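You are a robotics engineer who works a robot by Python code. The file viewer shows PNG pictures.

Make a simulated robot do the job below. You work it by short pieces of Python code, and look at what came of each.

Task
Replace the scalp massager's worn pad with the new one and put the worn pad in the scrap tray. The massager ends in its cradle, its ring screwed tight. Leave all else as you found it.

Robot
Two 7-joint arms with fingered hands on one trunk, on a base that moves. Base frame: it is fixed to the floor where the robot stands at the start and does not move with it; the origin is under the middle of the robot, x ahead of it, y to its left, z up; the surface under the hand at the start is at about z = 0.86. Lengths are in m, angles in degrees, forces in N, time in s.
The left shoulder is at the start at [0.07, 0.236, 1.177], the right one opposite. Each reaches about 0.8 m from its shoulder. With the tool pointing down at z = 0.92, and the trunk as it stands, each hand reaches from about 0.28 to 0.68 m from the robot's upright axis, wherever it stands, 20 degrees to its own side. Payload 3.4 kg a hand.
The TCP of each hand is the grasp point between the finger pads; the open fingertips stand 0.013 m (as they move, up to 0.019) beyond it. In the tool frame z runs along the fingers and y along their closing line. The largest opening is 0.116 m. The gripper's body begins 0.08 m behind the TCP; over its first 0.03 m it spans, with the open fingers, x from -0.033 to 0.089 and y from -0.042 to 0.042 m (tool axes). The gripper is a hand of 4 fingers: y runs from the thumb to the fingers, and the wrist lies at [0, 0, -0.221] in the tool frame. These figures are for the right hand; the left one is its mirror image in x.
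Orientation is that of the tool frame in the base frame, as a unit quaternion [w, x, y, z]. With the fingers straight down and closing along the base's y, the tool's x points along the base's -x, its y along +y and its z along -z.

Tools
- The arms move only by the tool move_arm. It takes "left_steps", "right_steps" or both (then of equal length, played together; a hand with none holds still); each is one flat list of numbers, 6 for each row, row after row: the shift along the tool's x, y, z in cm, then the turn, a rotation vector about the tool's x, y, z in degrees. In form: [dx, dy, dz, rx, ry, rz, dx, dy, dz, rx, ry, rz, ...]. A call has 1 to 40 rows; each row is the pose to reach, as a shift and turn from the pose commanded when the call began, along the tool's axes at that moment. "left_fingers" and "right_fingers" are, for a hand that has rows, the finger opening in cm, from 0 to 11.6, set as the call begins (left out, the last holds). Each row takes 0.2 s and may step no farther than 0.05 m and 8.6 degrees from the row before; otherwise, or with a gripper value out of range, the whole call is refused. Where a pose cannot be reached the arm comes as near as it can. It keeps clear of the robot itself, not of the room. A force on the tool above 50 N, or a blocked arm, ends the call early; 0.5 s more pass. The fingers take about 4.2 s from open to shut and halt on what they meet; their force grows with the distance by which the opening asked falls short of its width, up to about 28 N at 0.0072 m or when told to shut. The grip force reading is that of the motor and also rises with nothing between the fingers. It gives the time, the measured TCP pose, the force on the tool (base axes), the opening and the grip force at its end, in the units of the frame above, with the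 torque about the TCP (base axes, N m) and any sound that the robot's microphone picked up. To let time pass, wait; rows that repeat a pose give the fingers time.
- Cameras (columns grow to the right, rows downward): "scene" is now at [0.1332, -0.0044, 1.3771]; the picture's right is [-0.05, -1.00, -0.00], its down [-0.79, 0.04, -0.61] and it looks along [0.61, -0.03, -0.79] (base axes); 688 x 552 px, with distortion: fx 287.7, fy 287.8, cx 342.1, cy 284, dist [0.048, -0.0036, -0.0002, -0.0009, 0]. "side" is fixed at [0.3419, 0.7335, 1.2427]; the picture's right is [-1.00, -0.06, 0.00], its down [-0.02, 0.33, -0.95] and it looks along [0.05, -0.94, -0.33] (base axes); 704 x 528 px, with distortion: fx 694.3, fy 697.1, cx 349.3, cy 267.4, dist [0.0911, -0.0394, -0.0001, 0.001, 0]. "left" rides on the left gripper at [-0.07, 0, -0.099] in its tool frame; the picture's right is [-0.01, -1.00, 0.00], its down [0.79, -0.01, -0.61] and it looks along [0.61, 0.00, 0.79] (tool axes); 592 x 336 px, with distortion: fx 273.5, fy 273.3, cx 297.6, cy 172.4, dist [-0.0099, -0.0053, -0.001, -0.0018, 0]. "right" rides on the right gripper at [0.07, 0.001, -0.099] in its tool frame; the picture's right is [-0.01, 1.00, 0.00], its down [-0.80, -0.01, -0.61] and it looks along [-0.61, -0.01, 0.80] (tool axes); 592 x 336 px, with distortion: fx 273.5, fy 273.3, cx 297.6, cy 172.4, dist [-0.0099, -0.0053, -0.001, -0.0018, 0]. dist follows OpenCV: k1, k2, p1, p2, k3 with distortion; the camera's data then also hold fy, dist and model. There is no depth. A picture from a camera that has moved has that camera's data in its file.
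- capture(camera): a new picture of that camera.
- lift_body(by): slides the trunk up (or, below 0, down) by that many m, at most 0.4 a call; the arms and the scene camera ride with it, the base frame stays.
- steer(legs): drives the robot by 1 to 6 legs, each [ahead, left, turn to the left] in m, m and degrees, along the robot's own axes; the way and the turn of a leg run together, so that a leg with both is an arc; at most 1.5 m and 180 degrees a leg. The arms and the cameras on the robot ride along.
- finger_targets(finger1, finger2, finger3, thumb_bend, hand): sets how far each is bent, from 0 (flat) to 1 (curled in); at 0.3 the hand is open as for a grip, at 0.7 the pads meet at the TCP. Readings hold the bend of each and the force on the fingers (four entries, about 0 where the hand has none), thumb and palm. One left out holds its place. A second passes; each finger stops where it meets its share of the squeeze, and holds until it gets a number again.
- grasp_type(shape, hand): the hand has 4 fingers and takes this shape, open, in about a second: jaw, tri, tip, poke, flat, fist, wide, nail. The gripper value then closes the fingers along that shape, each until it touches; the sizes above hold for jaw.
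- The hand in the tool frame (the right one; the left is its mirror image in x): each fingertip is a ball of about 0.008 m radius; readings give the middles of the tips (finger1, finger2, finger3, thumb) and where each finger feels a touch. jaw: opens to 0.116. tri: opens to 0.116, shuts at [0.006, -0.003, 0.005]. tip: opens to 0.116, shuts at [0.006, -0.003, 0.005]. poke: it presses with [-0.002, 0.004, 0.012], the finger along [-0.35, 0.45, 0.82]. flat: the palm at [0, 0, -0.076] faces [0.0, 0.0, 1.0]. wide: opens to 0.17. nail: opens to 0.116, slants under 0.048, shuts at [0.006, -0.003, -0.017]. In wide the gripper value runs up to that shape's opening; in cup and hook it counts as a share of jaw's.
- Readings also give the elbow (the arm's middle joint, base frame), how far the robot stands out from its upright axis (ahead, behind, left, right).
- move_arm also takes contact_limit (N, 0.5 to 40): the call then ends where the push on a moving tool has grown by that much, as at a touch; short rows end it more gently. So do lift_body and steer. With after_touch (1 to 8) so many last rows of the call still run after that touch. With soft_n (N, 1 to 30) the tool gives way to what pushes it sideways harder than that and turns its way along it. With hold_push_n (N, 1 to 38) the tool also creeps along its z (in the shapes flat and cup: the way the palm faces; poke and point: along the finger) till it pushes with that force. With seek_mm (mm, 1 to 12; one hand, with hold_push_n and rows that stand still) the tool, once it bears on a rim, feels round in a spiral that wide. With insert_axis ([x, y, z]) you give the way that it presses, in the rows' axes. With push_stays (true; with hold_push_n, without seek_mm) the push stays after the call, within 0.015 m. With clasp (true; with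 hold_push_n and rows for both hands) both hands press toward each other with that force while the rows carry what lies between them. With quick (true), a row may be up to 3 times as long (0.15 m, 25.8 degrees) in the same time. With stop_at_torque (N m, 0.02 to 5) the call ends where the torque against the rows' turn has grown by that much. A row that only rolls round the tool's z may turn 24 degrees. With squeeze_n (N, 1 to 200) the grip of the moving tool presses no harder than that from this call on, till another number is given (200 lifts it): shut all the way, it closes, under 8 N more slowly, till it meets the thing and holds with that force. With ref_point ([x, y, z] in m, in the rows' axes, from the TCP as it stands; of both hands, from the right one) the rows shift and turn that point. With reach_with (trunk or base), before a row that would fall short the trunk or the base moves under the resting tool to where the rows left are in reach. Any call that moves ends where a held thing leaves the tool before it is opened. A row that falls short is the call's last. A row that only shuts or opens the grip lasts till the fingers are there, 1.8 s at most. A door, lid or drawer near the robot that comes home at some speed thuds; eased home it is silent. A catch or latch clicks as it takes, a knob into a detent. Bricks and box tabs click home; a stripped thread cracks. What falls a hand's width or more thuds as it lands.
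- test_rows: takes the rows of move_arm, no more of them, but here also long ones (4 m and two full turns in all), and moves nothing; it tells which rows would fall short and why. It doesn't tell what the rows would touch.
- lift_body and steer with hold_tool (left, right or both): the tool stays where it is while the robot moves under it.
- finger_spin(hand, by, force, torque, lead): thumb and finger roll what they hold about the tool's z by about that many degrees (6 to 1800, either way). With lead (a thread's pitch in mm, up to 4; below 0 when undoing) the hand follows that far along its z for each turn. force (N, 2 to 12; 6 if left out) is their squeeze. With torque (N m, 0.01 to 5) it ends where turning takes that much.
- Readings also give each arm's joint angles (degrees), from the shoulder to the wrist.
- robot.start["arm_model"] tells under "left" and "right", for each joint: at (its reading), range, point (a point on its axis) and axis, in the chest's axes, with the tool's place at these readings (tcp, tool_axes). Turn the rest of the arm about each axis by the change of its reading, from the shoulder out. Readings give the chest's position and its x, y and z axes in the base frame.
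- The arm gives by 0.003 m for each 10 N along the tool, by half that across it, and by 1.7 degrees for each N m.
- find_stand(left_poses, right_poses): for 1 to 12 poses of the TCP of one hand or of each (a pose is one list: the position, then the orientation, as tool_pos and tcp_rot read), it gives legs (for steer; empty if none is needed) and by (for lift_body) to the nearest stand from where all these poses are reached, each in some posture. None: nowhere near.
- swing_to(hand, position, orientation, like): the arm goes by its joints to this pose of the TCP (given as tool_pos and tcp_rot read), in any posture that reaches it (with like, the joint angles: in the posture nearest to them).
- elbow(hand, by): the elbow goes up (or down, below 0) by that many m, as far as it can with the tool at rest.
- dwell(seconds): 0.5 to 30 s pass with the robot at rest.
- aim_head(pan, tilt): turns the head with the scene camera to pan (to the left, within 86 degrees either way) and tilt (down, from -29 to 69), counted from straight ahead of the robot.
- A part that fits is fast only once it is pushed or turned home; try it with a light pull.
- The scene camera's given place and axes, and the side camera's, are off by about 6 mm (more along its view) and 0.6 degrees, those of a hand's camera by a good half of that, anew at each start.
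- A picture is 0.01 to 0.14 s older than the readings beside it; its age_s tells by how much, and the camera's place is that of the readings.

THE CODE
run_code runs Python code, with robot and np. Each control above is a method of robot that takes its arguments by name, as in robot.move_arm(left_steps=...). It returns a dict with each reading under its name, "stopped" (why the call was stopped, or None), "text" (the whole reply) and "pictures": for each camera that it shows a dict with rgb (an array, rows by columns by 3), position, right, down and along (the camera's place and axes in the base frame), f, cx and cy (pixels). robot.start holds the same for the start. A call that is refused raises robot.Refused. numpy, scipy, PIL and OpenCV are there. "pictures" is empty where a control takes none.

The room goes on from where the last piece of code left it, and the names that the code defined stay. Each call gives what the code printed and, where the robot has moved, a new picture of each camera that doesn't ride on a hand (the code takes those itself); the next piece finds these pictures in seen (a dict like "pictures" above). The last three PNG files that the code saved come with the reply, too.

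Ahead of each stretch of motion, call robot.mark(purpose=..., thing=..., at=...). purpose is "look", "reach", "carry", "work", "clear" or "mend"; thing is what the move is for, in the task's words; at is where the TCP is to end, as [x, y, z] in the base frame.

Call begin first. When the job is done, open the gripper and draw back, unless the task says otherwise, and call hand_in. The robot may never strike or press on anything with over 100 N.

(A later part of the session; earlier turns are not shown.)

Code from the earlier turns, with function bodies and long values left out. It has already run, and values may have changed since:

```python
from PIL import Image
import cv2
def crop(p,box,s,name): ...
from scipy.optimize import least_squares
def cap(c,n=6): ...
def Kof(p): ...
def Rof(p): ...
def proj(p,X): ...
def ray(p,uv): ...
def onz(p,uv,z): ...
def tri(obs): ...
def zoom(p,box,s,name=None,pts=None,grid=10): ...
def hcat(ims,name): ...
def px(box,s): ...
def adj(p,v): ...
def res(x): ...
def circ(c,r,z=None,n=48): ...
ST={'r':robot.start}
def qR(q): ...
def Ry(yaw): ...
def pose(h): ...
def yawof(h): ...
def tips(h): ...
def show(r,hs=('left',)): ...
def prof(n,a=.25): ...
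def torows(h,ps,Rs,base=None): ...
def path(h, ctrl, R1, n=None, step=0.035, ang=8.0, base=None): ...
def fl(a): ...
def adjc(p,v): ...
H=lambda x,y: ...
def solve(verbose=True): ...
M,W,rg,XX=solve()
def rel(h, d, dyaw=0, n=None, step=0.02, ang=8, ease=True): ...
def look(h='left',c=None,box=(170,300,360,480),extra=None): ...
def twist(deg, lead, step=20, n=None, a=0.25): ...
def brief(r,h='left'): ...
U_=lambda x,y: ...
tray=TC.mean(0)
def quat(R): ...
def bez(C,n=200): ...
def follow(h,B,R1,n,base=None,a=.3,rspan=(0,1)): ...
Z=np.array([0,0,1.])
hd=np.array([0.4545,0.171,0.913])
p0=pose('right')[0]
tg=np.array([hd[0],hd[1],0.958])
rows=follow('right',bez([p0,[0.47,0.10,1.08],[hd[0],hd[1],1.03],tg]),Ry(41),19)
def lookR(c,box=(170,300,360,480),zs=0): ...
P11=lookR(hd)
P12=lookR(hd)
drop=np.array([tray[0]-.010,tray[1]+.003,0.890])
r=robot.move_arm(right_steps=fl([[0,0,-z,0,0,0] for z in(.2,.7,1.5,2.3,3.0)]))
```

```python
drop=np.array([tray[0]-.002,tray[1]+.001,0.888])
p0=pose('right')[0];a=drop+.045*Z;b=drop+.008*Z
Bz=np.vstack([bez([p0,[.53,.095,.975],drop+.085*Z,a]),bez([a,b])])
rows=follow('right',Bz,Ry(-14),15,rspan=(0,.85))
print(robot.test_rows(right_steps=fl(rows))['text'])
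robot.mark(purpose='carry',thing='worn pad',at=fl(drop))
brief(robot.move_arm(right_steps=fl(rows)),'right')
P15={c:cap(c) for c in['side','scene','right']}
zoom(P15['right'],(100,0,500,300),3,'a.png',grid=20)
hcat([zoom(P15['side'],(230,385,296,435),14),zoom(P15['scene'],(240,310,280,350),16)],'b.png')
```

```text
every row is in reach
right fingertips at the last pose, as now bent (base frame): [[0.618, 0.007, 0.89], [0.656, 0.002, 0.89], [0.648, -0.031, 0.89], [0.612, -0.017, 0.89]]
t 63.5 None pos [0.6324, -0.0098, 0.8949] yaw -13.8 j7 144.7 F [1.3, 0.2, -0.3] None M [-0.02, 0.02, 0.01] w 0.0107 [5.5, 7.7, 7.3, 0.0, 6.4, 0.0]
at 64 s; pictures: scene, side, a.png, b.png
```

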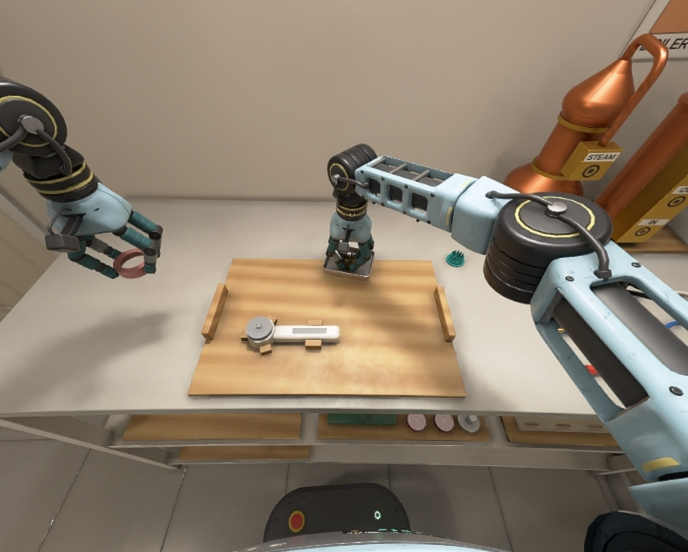

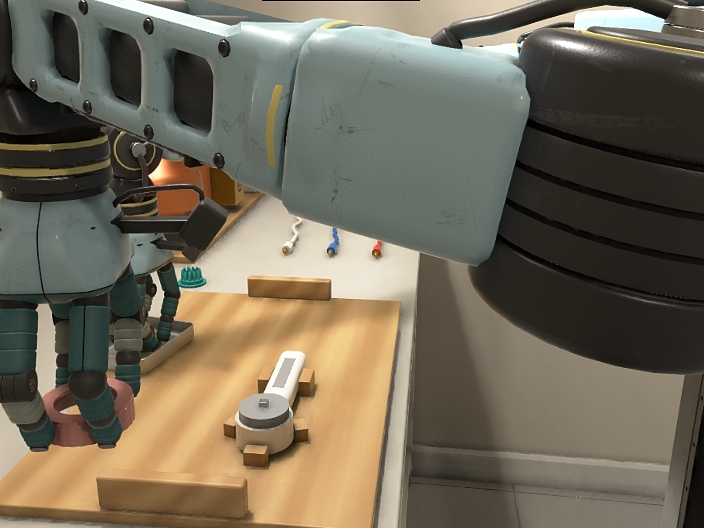

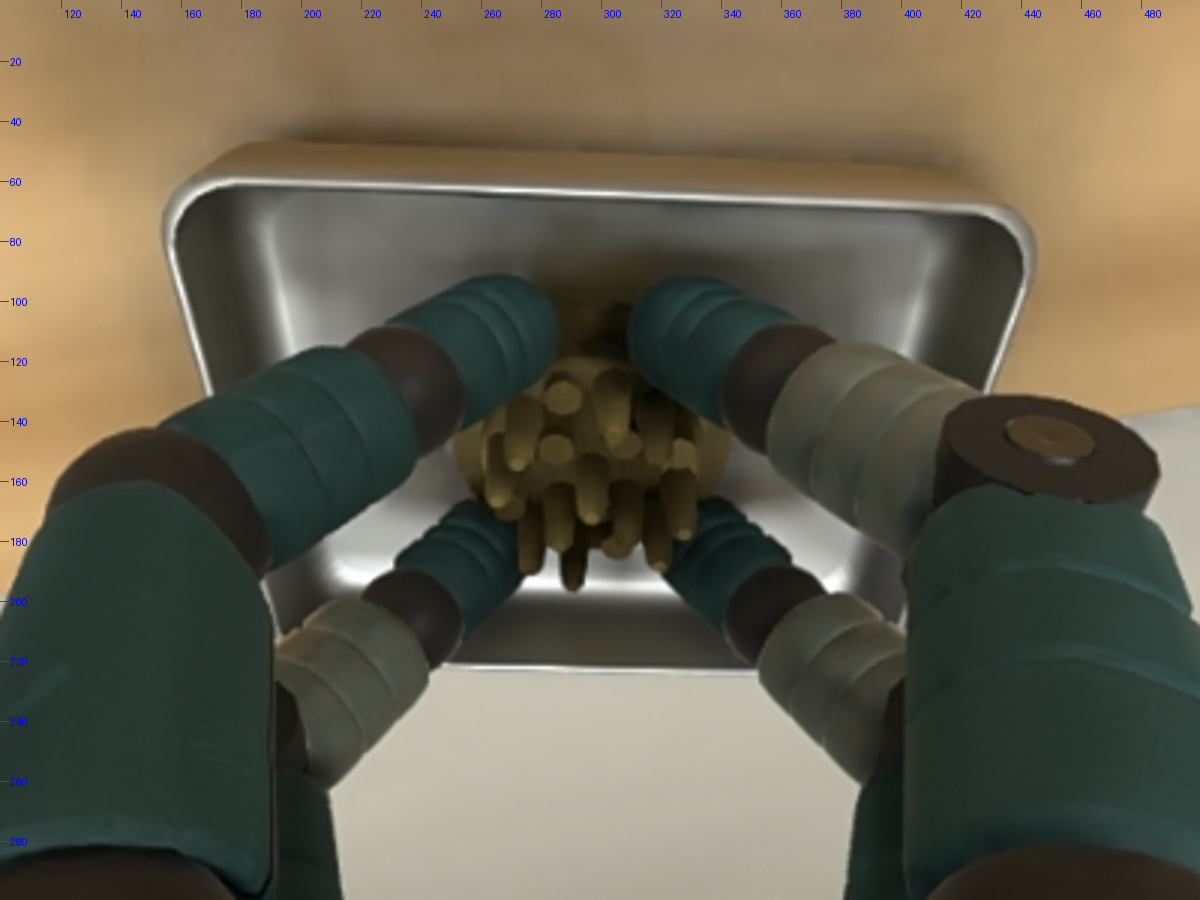

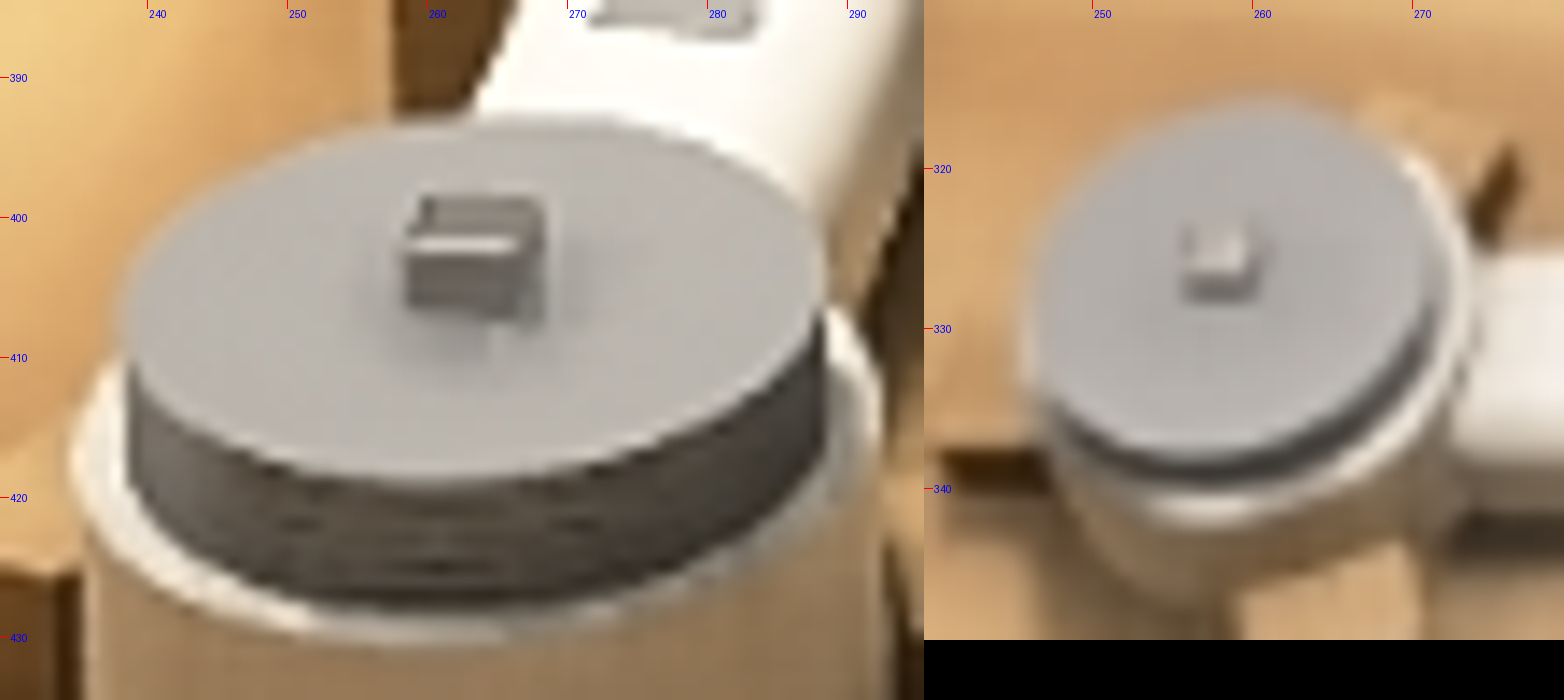

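```python
r=robot.move_arm(right_steps=fl([[0,0,z,0,0,0] for z in(.25,.45,.6,.7,.8,.9)]),contact_limit=2);brief(r,'right')
ztray=r['right_tool_pos'][2]
robot.mark(purpose='clear',thing='worn pad',at=fl(drop+.05*Z))
brief(robot.move_arm(right_steps=[0]*6,right_fingers=2.8),'right')
P16={c:cap(c,3) for c in['right']}
zoom(P16['right'],(100,0,500,300),3,'c.png',grid=20)
newp=np.array([0.6477,-0.2738,0.863])
p0=pose('right')[0];tg=np.array([newp[0],newp[1],0.909])
Bz=np.vstack([bez([p0,p0+.03*Z]),bez([p0+.03*Z,p0+.09*Z,tg+.07*Z,tg])])
rows=follow('right',Bz,Ry(10),15,rspan=(.12,.95),a=.35)
print(robot.test_rows(right_steps=fl(rows))['text'])
```

```text
t 64.7 stopped in row 4 (right hand): the force on the tool changed by as much as was asked; the commanded pose now lies on the row's line, as far along as the tool got pos [0.633, -0.0099, 0.8922] yaw -13.7 j7 144.4 F [-0.2, -0.3, -0.8] None M [-0.01, 0.02, -0.01] w 0.0107 [5.6, 8.0, 7.3, 0.0, 6.4, 0.0]
  * stopped in row 4 (right hand) the force on the tool changed by as much as was asked; the commanded pose now lies on the row's line, as far along as the tool got
t 66.2 None pos [0.634, -0.012, 0.8921] yaw -13.7 j7 144.2 F [0.1, -0.6, -0.3] [-0.18, -0.15, 0.05] M [-0.01, 0.04, 0.02] w 0.0291 [0.1, 0.0, 0.0, 0.0, 0.0, 0.0]
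every row is in reach
right fingertips at the last pose, as now bent (base frame): [[0.625, -0.253, 0.904], [0.662, -0.247, 0.904], [0.67, -0.29, 0.904], [0.633, -0.297, 0.905]]
at 66 s; pictures: scene, side, c.png
```

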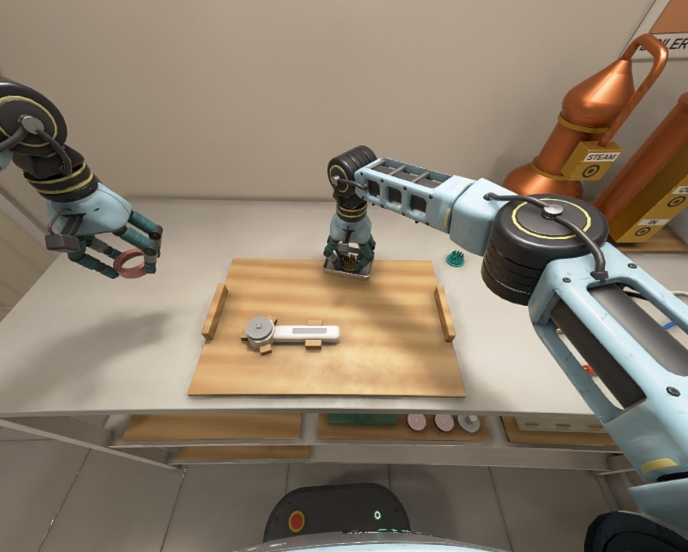

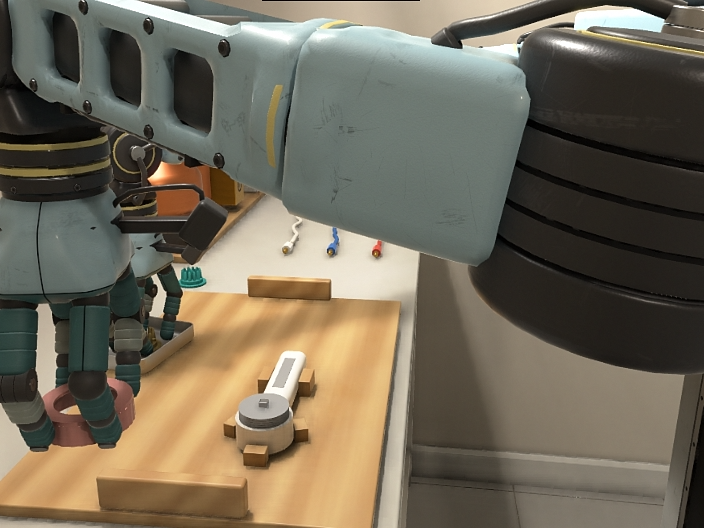

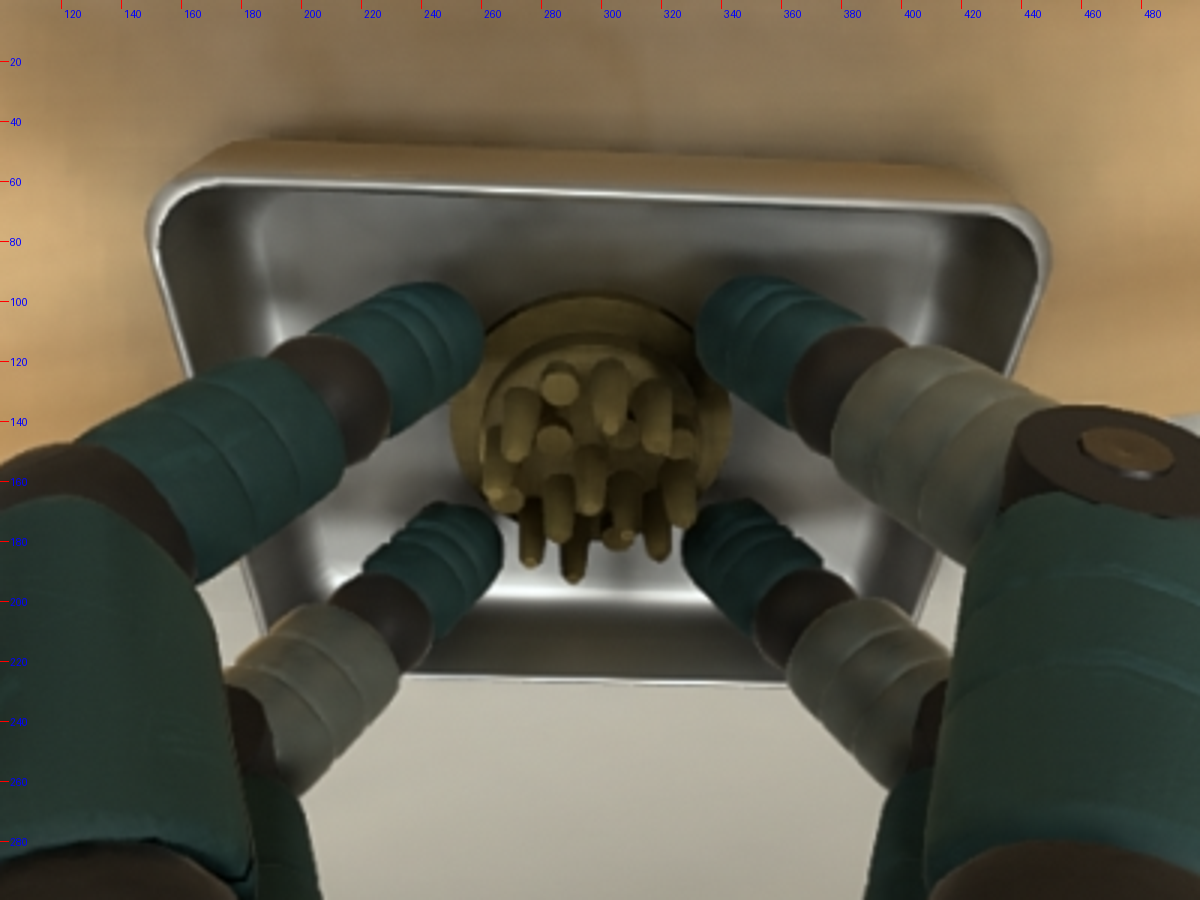

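```python
robot.mark(purpose='reach',thing='new pad',at=[0.6477,-0.2738,0.876])
r=robot.move_arm(right_steps=fl(rows),right_fingers=3.6);show(r,('right',))
P17=lookR(newp,box=(130,200,260,310))
P17['right']=cap('right',12)
def topview(p,c,z,half=.026,n=700,gain=1.0):
    # rectified view from above: up = +x, left = +y
    g=np.linspace(half,-half,n);Xg,Yg=np.meshgrid(g,g,indexing='ij')
    uv=proj(p,np.c_[c[0]+Xg.ravel(),c[1]+Yg.ravel(),np.full(n*n,z)]).astype(np.float32)
    o=cv2.remap(p['rgb'],uv[:,0].reshape(n,n),uv[:,1].reshape(n,n),cv2.INTER_CUBIC)
    return Image.fromarray(np.clip(o*gain,0,255).astype(np.uint8))
hcat([topview(adjc(P11['right'],M['right']),hd,.9175,.03,gain=1.5),topview(adjc(P17['right'],M['right']),newp,.8675,.03,gain=1.5)],'c.png')
```

```text
t 70.7 stopped None
right yaw 10.0 zaxis [ 0.0038  0.0023 -1.    ]
   right_tool_pos [0.6457, -0.271, 0.9109]
   right_contact_force [0.0, -0.3, -0.1]
   right_moment [0.02, 0.01, 0.0]
   right_width 0.0361
   right_grip_force 0.1
   right_shape jaw
   right_bend [0.58, 0.58, 0.58, 0.57]
   right_finger forces [0.0, 0.0, 0.1, 0.1, 0.1, 0.0]
   right_fingertips [[0.0188, 0.0265, 0.0051], [-0.0188, 0.0252, 0.0043], [-0.0193, -0.0257, 0.0047], [0.0181, -0.0257, 0.0038]]
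   right_joint angles [89.5, 36.4, -98.9, 54.1, -84.8, 82.0, 97.5]
   right_elbow [0.346, -0.3347, 1.1689]
  * right joints allow a turn about the tool's z of [70.0, -270.0]
at 71 s; pictures: scene, side, a.png, b.png, c.png
```

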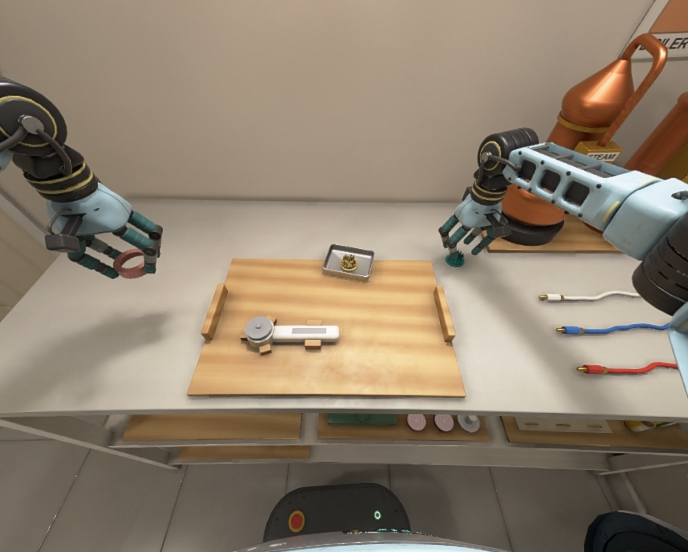

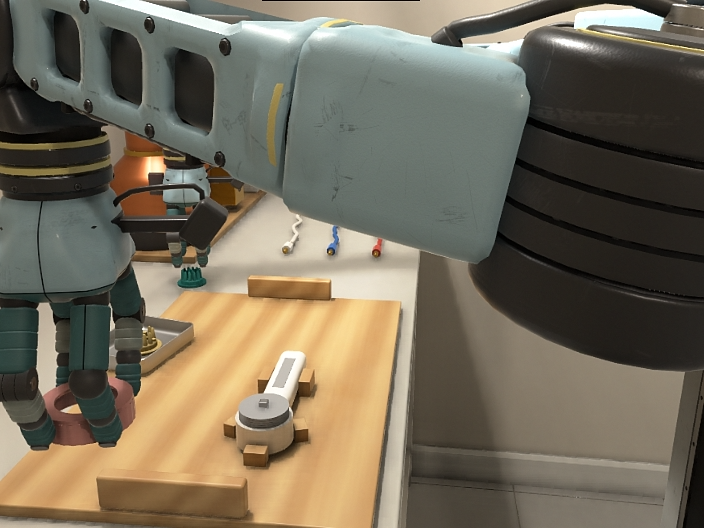

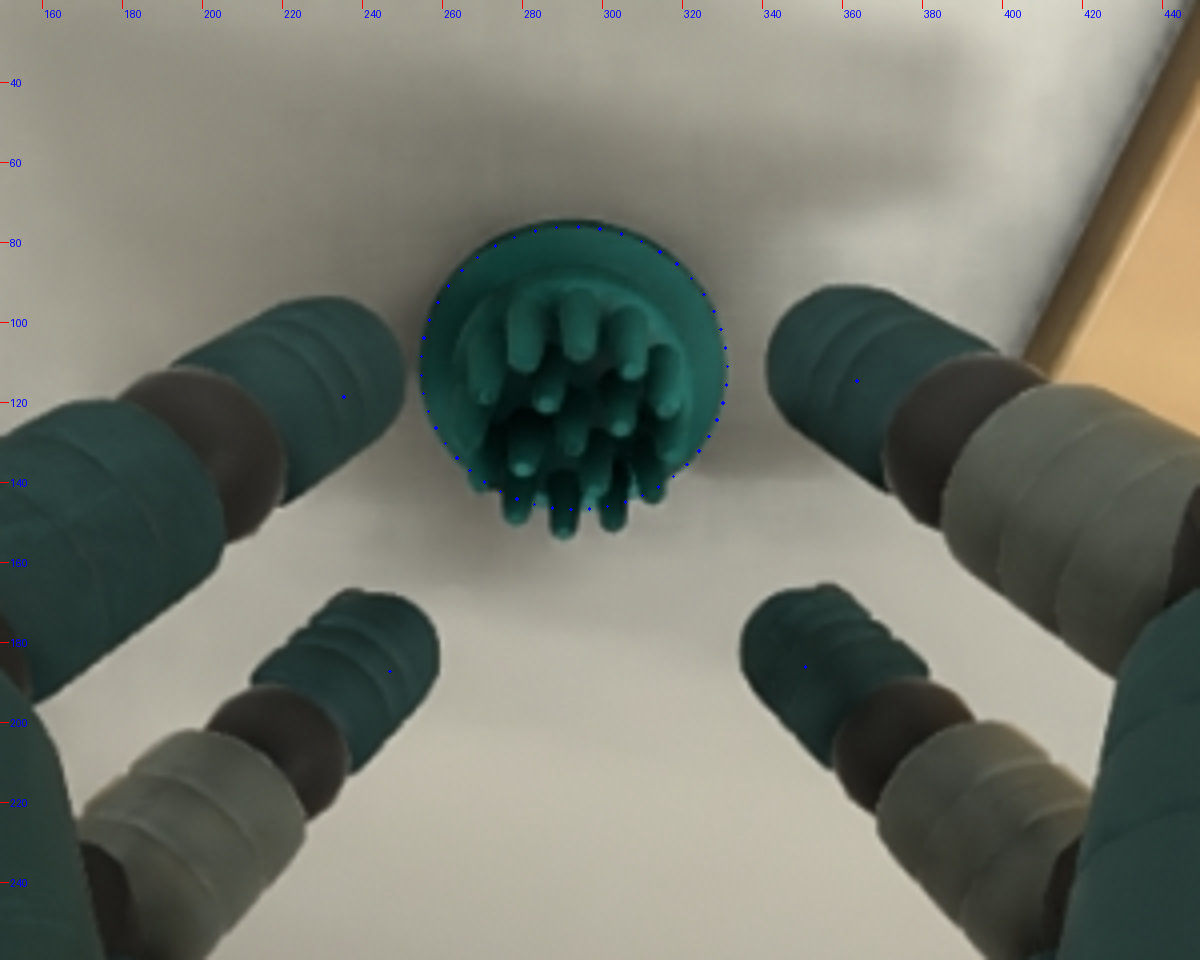

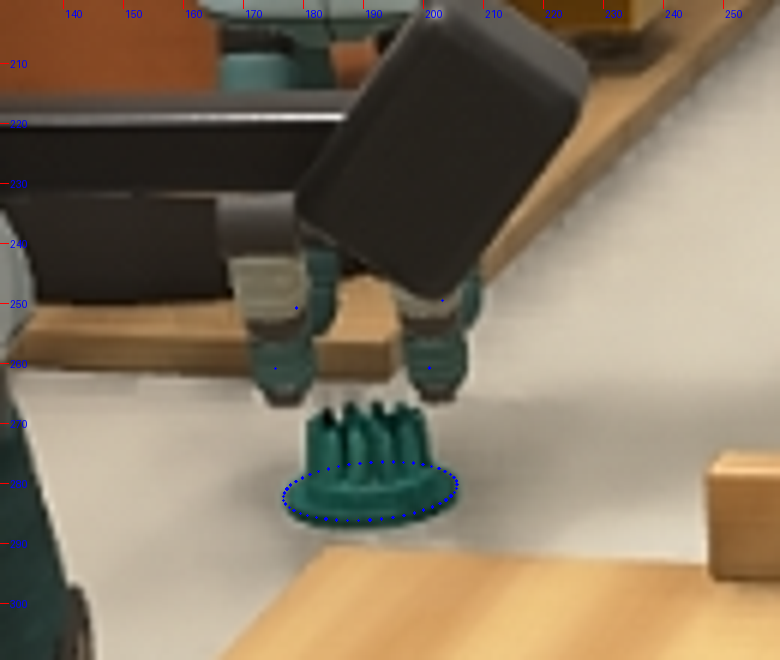

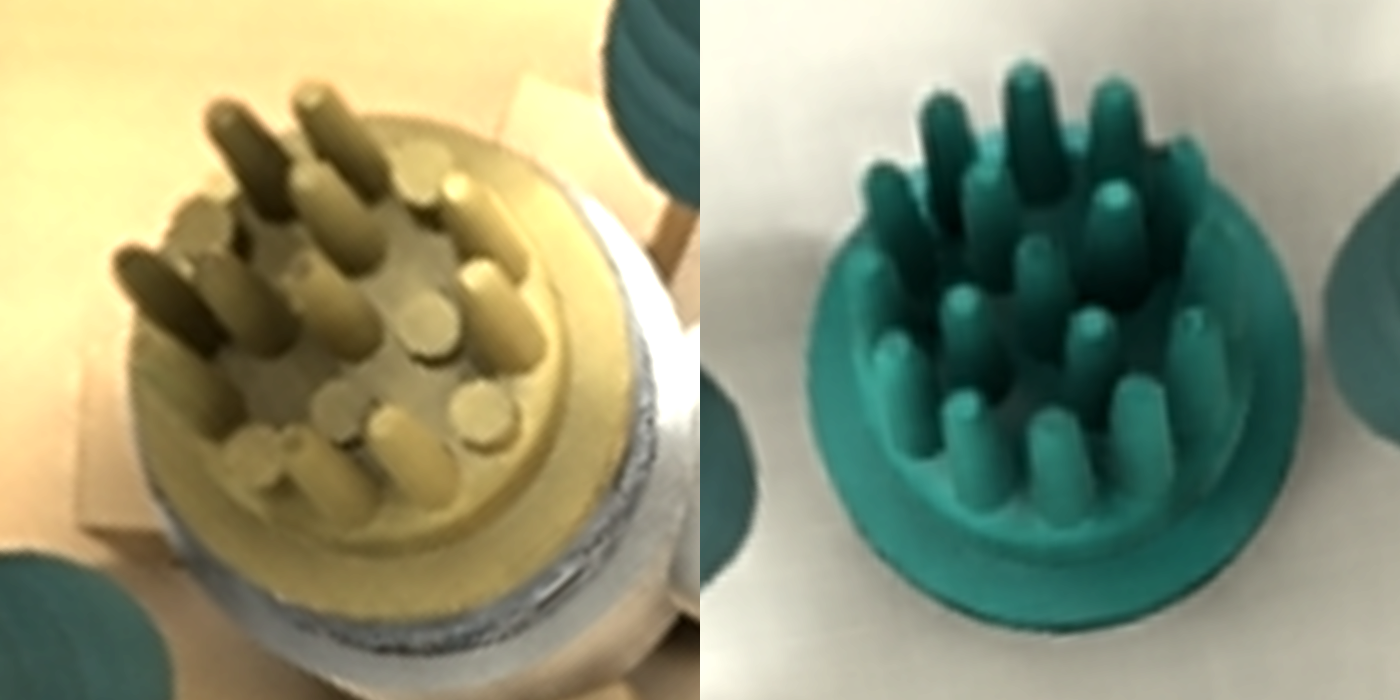

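```python
from scipy.ndimage import map_coordinates, gaussian_filter
def intool(p,r,h):
    # camera in the tool frame
    R=qR(r[h+'_tcp_rot']);q=dict(p);q['position']=R.inv().apply(p['position']-np.array(r[h+'_tool_pos']))
    for k in['right','down','along']:q[k]=R.inv().apply(p[k])
    return q
def tv2uv(p,c,z,half,n,x,y):
    return proj(p,[c[0]+half-2*half*y/(n-1),c[1]+half-2*half*x/(n-1),z])[0]
Qw=adjc(P11['right'],M['right']);Qn=adjc(P17['right'],M['right'])
def fitn(p,c,z,pts):
    Y=np.array([onz(p,tv2uv(p,c,z,.03,700,x,y),z+.0135)[:2] for (x,y,_,_) in pts])
    def f(v):return np.ravel([Y[i]-v[:2]-[0,v[3],v[4]][k]*np.array([np.cos(np.radians(v[2]+a)),np.sin(np.radians(v[2]+a))]) for i,(_,_,k,a) in enumerate(pts)])*1000
    s=least_squares(f,[c[0],c[1],0,.007,.014]);print(s.x.round(4),np.std(s.fun).round(2));return s.x
fw=fitn(Qw,hd,.9175,[(312,102,2,0),(226,118,2,30),(132,262,2,90),(293,442,2,180),(385,422,2,210),(478,278,2,270),(458,192,2,300),(307,180,1,0),(212,268,1,90),(302,270,0,0)])
fn=fitn(Qn,newp,.8675,[(x-700,y,k,a) for x,y,k,a in[(1028,80,2,-30),(942,110,2,0),(885,180,2,30),(870,268,2,60),(897,352,2,90),(965,410,2,120),(1055,428,2,150),(1138,396,2,180),(1194,326,2,210),(1183,155,2,270),(1115,97,2,300),(985,177,1,0),(962,303,1,90),(1090,326,1,180),(1115,199,1,270),(1038,253,0,0)]])
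def fitcirc(p,c,z,r0,angs,w=.003,sign=1,chan=lambda im:im[...,0]):
    im=gaussian_filter(chan(p['rgb'].astype(float)),.6);Y=[]
    for a in np.radians(angs):
        rr=np.linspace(r0-w,r0+w,121);X=np.c_[c[0]+rr*np.cos(a),c[1]+rr*np.sin(a),np.full(121,z)];uv=proj(p,X)
        v=map_coordinates(im,[uv[:,1],uv[:,0]],order=3);g=np.gradient(v)*sign;Y.append(X[np.argmax(g),:2])
    Y=np.array(Y);s=least_squares(lambda v:(np.linalg.norm(Y-v[:2],axis=1)-v[2])*1000,[c[0],c[1],r0],loss='cauchy',f_scale=.2)
    return s.x,np.median(abs(s.fun))
print('new',fitcirc(Qn,newp,.863,.022,np.r_[55:140:4,240:325:4]))
print('worn',fitcirc(Qw,hd,.913,.022,np.r_[86:171:4,271:356:4],chan=lambda im:im[...,2]/(im[...,1]+1)))
print(P11['r']['right_tool_pos'],P17['r']['right_tool_pos'])
Q12=adjc(P12['right'],M['right']);print('worn low',fitcirc(Q12,hd,.913,.022,np.r_[86:171:4,271:356:4],chan=lambda im:im[...,2]/(im[...,1]+1)),P12['r']['right_tool_pos'])
```

```text
[ 0.4555  0.1703 -2.6977  0.0071  0.0133] 0.11
[ 6.48500e-01 -2.73900e-01  3.45685e+01  7.10000e-03  1.34000e-02] 0.11
new (array([ 0.6476498 , -0.27406178,  0.02213204]), np.float64(0.08103952120026674))
worn (array([0.45454356, 0.16960532, 0.0224046 ]), np.float64(0.12081755387628214))
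[0.452, 0.1712, 0.9601] [0.6457, -0.271, 0.9109]
worn low (array([0.4556144 , 0.17058397, 0.02251585]), np.float64(0.16950948201413865)) [0.454, 0.1701, 0.9242]
at 71 s; pictures: none, as the robot has not moved
```

```python
brief(robot.move_arm(right_steps=fl(rel('right',[0.0016,-0.0021,-0.0332],-22,n=5))),'right')
P18=lookR(newp,box=(130,200,260,310))
Q18=adjc(P18['right'],M['right']);f,e=fitcirc(Q18,newp,.863,.022,np.r_[50:105:3,235:290:3]);print(f,e)
p,R=pose('right');print('in tool',R.inv().apply(np.r_[f[:2],.863]-p))
hcat([zoom(P12['right'],(220,70,370,220),5),zoom(P18['right'],(220,70,370,220),5)],'c.png')
```

```text
t 72.4 None pos [0.6486, -0.2743, 0.8756] yaw -12.1 j7 117.7 F [0.3, -0.5, -0.4] None M [0.0, 0.06, 0.0] w 0.0361 [0.0, 0.1, 0.0, 0.0, 0.1, 0.1]
[ 0.64878358 -0.27298344  0.02219397] 0.05502895683544978
in tool [1.76756655e-05 1.30873566e-03 1.26021404e-02]
at 72 s; pictures: scene, side, a.png, b.png, c.png
```

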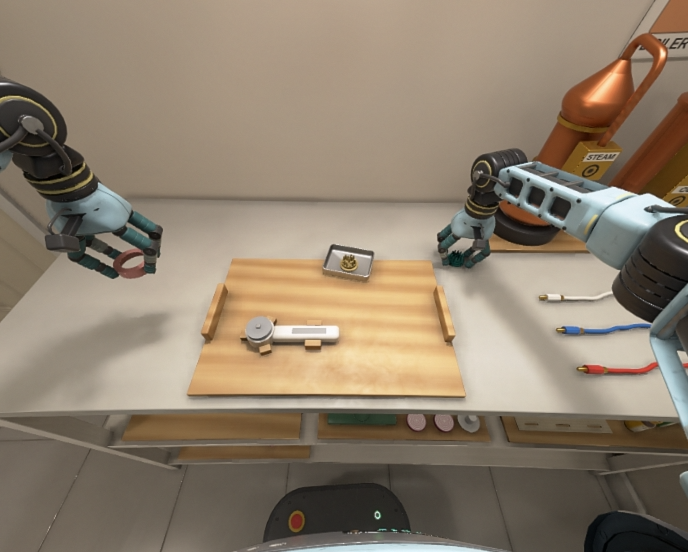

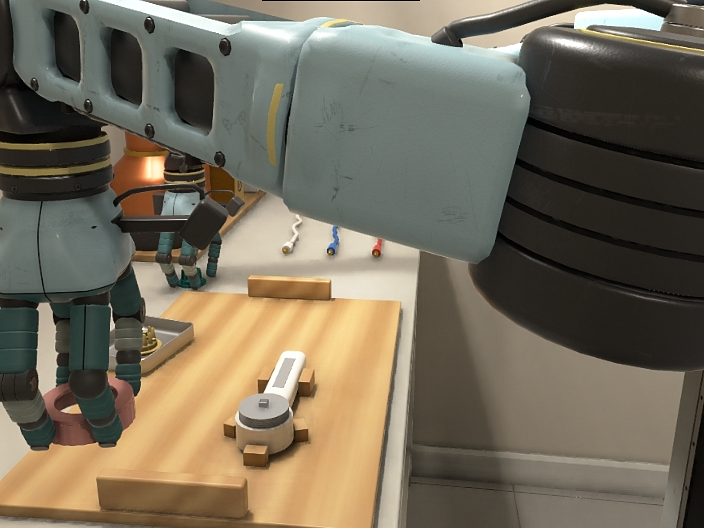

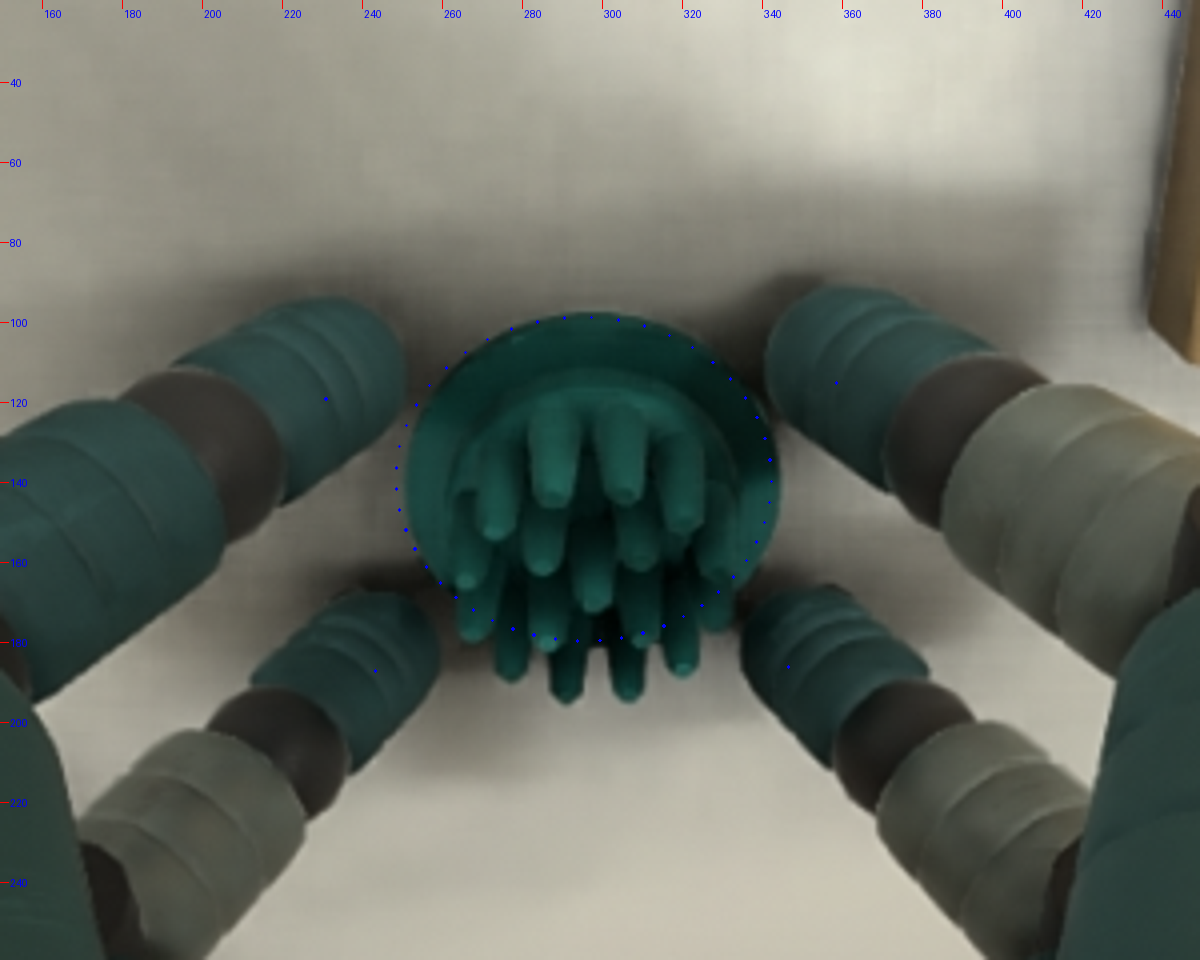

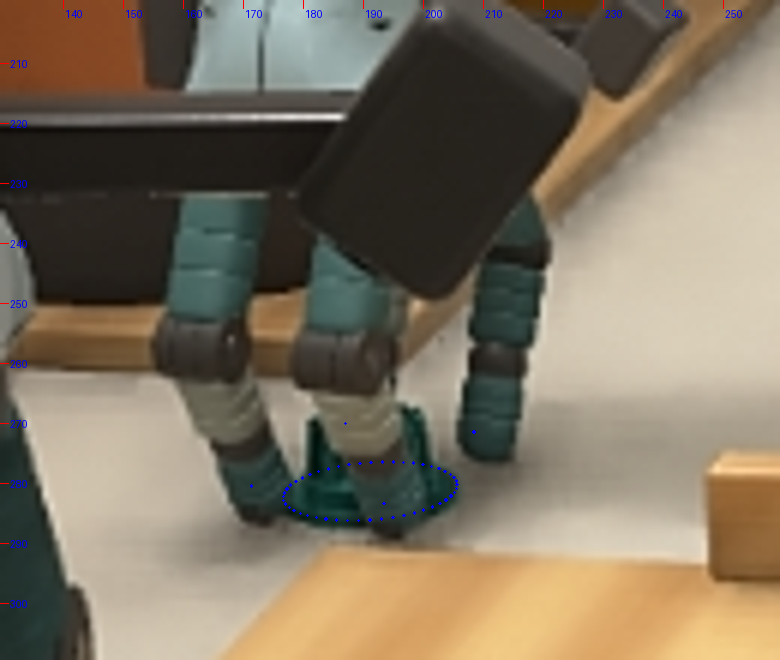

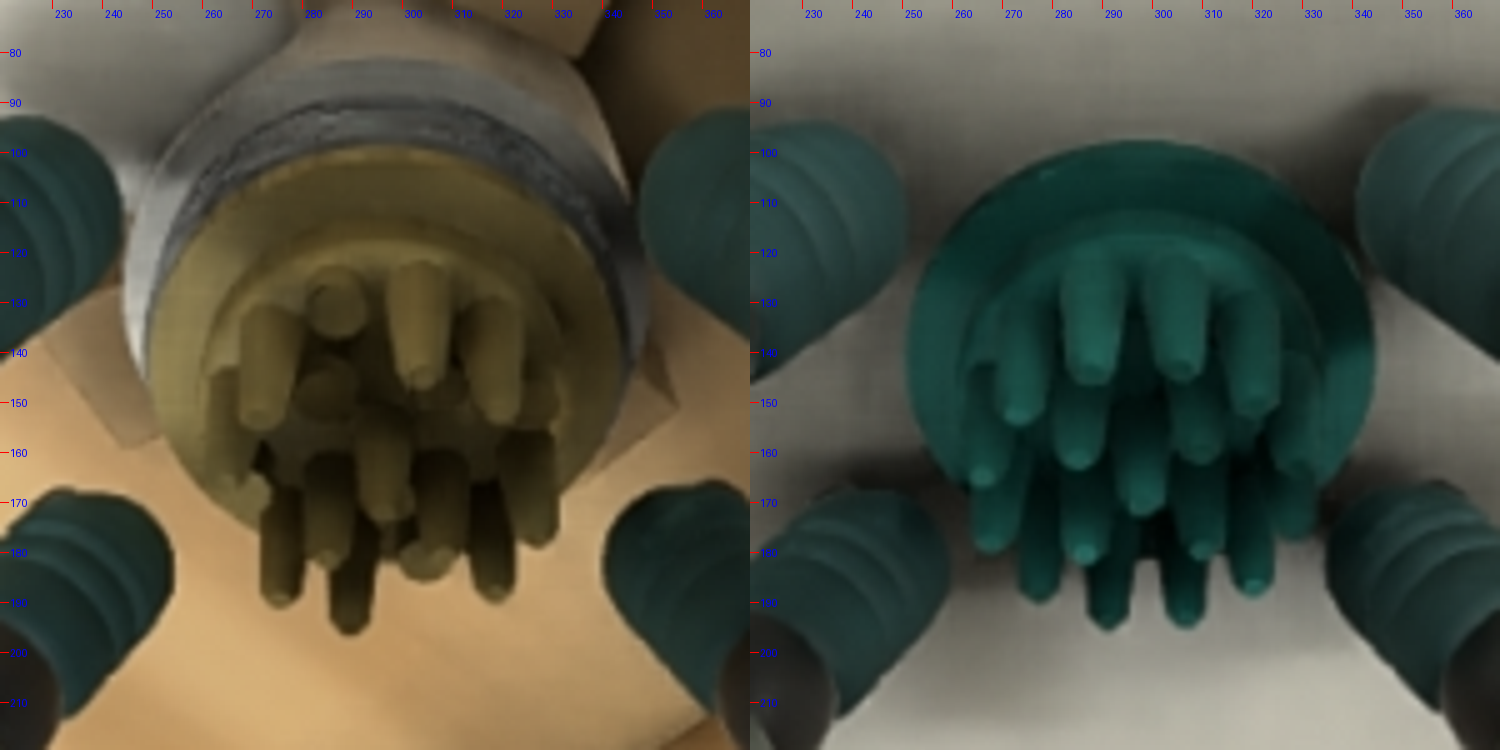

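```python
r=robot.move_arm(right_steps=[0,0.03,0.07,0,0,0]*2,right_fingers=0.3,squeeze_n=6);show(r,('right',))
P19=lookR(newp,box=(130,200,260,310))
```

```text
t 74.4 stopped None
right yaw -12.1 zaxis [-4.e-03  4.e-04 -1.e+00]
   right_tool_pos [0.6481, -0.2733, 0.8756]
   right_contact_force [0.5, -0.8, 2.2]
   right_moment [0.02, -0.01, -0.01]
   right_width 0.0145
   right_grip_force 4.7
   right_shape jaw
   right_bend [0.65, 0.64, 0.64, 0.65]
   right_finger forces [4.9, 5.1, 5.8, 0.0, 3.0, 0.0]
   right_fingertips [[0.0198, 0.0147, 0.0037], [-0.0189, 0.0158, 0.0052], [-0.019, -0.0159, 0.0054], [0.0195, -0.0144, 0.0038]]
   right_touch [[0.0137, 0.0155, 0.0138], [-0.0143, 0.0172, 0.0128], [-0.0138, -0.0161, 0.0135], [0.0146, -0.016, 0.0132]]
   right_joint angles [85.8, 34.2, -99.4, 49.7, -84.9, 78.7, 117.4]
   right_elbow [0.351, -0.3275, 1.1547]
  * right joints allow a turn about the tool's z of [50.0, -290.0]
at 74 s; pictures: scene, side, a.png, b.png
```

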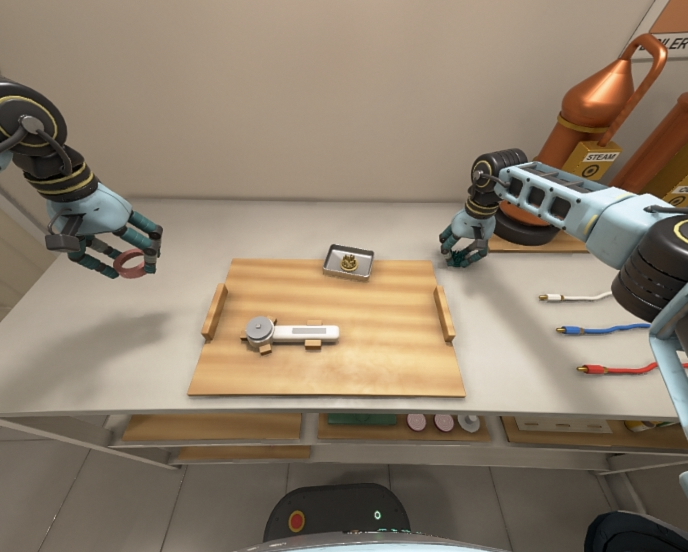

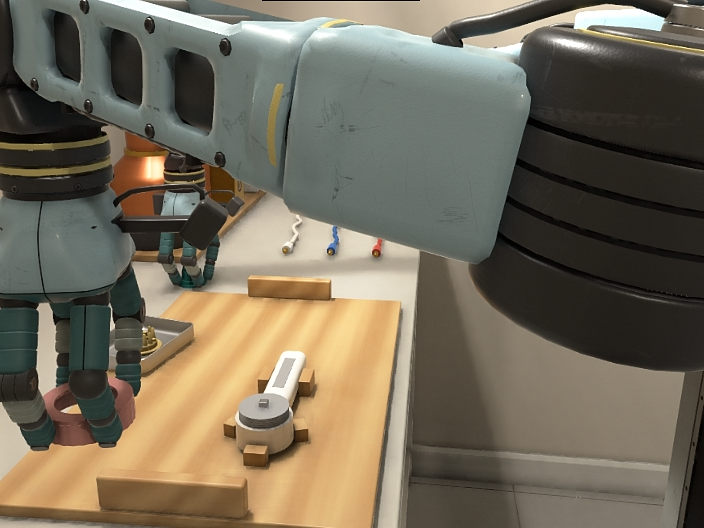

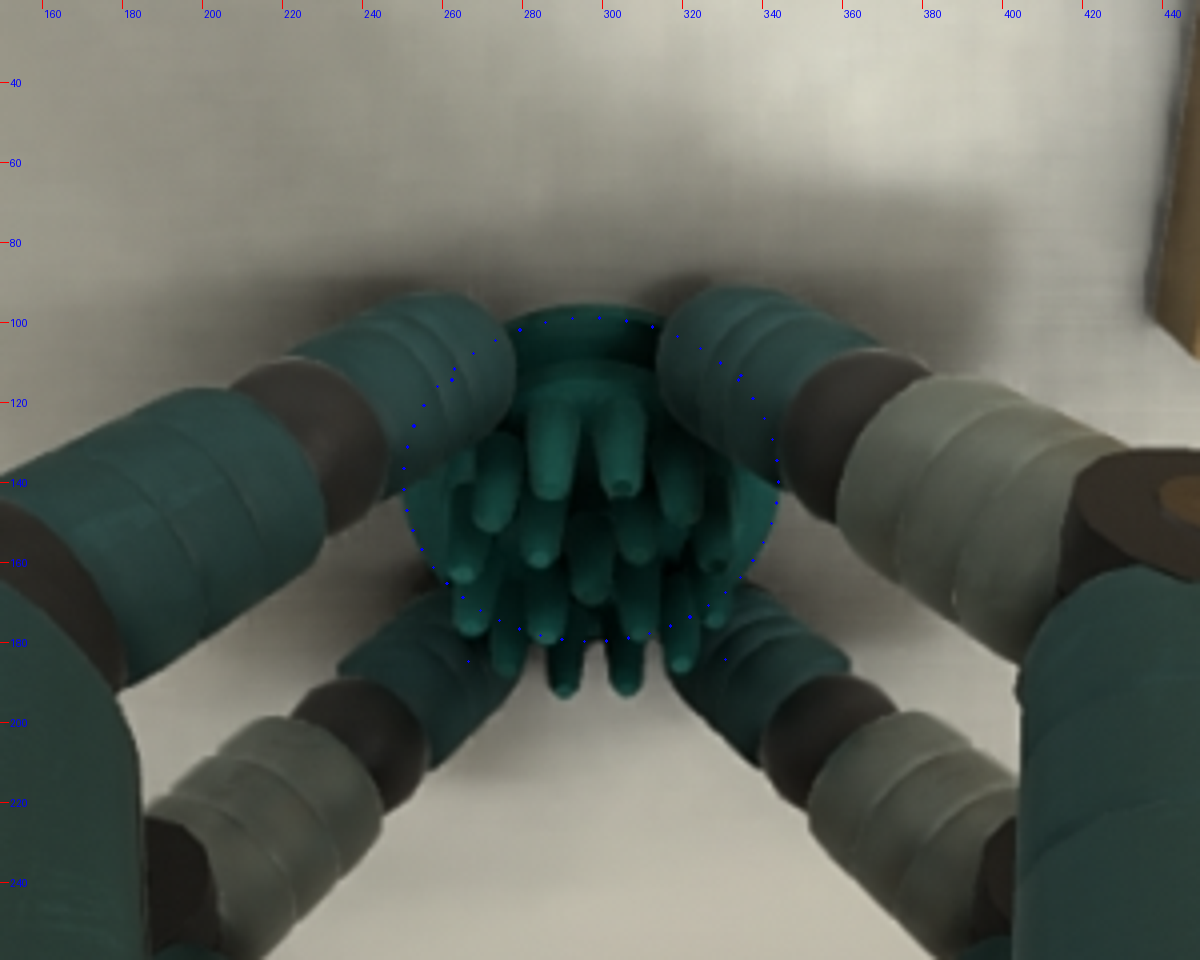

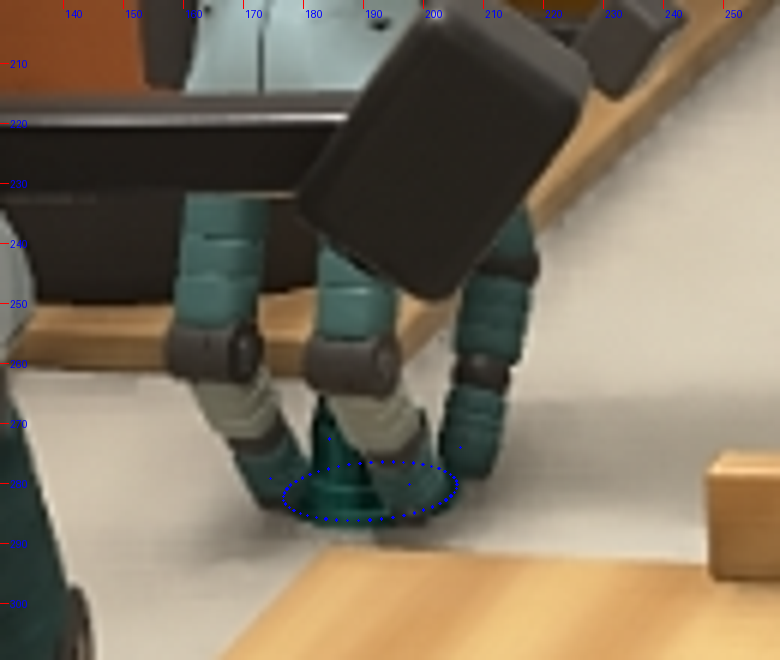

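```python
p0=np.array([0.6483,-0.2736,0.8750]);tg=np.array([0.4555,0.1708,0.939])
Bz=np.vstack([bez([p0,p0+.015*Z]),bez([p0+.015*Z,p0+.13*Z,tg+.06*Z,tg])])
rows=follow('right',Bz,Ry(40.6),20,base=(p0,Ry(-12.1)),rspan=(.04,.92),a=.38)
print(robot.test_rows(right_steps=fl(rows))['text'])
robot.mark(purpose='carry',thing='new pad',at=[0.455,0.171,0.925])
r=robot.move_arm(right_steps=fl(rows));show(r,('right',))
P20=lookR(np.array([0.4545,0.171,0.910]),box=(200,340,330,470))
```

```text
every row is in reach
right fingertips at the last pose, as now bent (base frame): [[0.431, 0.17, 0.934], [0.459, 0.195, 0.934], [0.48, 0.171, 0.934], [0.451, 0.147, 0.935]]
t 80.0 stopped None
right yaw 40.9 zaxis [-4.4e-03  5.0e-04 -1.0e+00]
   right_tool_pos [0.4552, 0.1716, 0.9404]
   right_contact_force [0.2, 0.5, -0.8]
   right_moment [0.0, 0.0, 0.02]
   right_width 0.0147
   right_grip_force 4.3
   right_shape jaw
   right_bend [0.66, 0.65, 0.64, 0.65]
   right_finger forces [5.0, 4.4, 7.7, 0.1, 5.5, 0.1]
   right_fingertips [[0.0185, 0.0139, 0.005], [-0.0189, 0.0158, 0.0052], [-0.0193, -0.0175, 0.0052], [0.0195, -0.0144, 0.0038]]
   right_touch [[0.0149, 0.0152, 0.0133], [-0.0142, 0.0162, 0.0136], [-0.0147, -0.0171, 0.0133], [0.015, -0.0159, 0.0129]]
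   right_joint angles [93.7, -9.5, -96.8, 71.4, -84.0, 84.1, 129.6]
   right_elbow [0.3748, -0.1244, 1.1868]
  * right joints allow a turn about the tool's z of [40.0, -300.0]
at 80 s; pictures: scene, side, a.png, b.png
```

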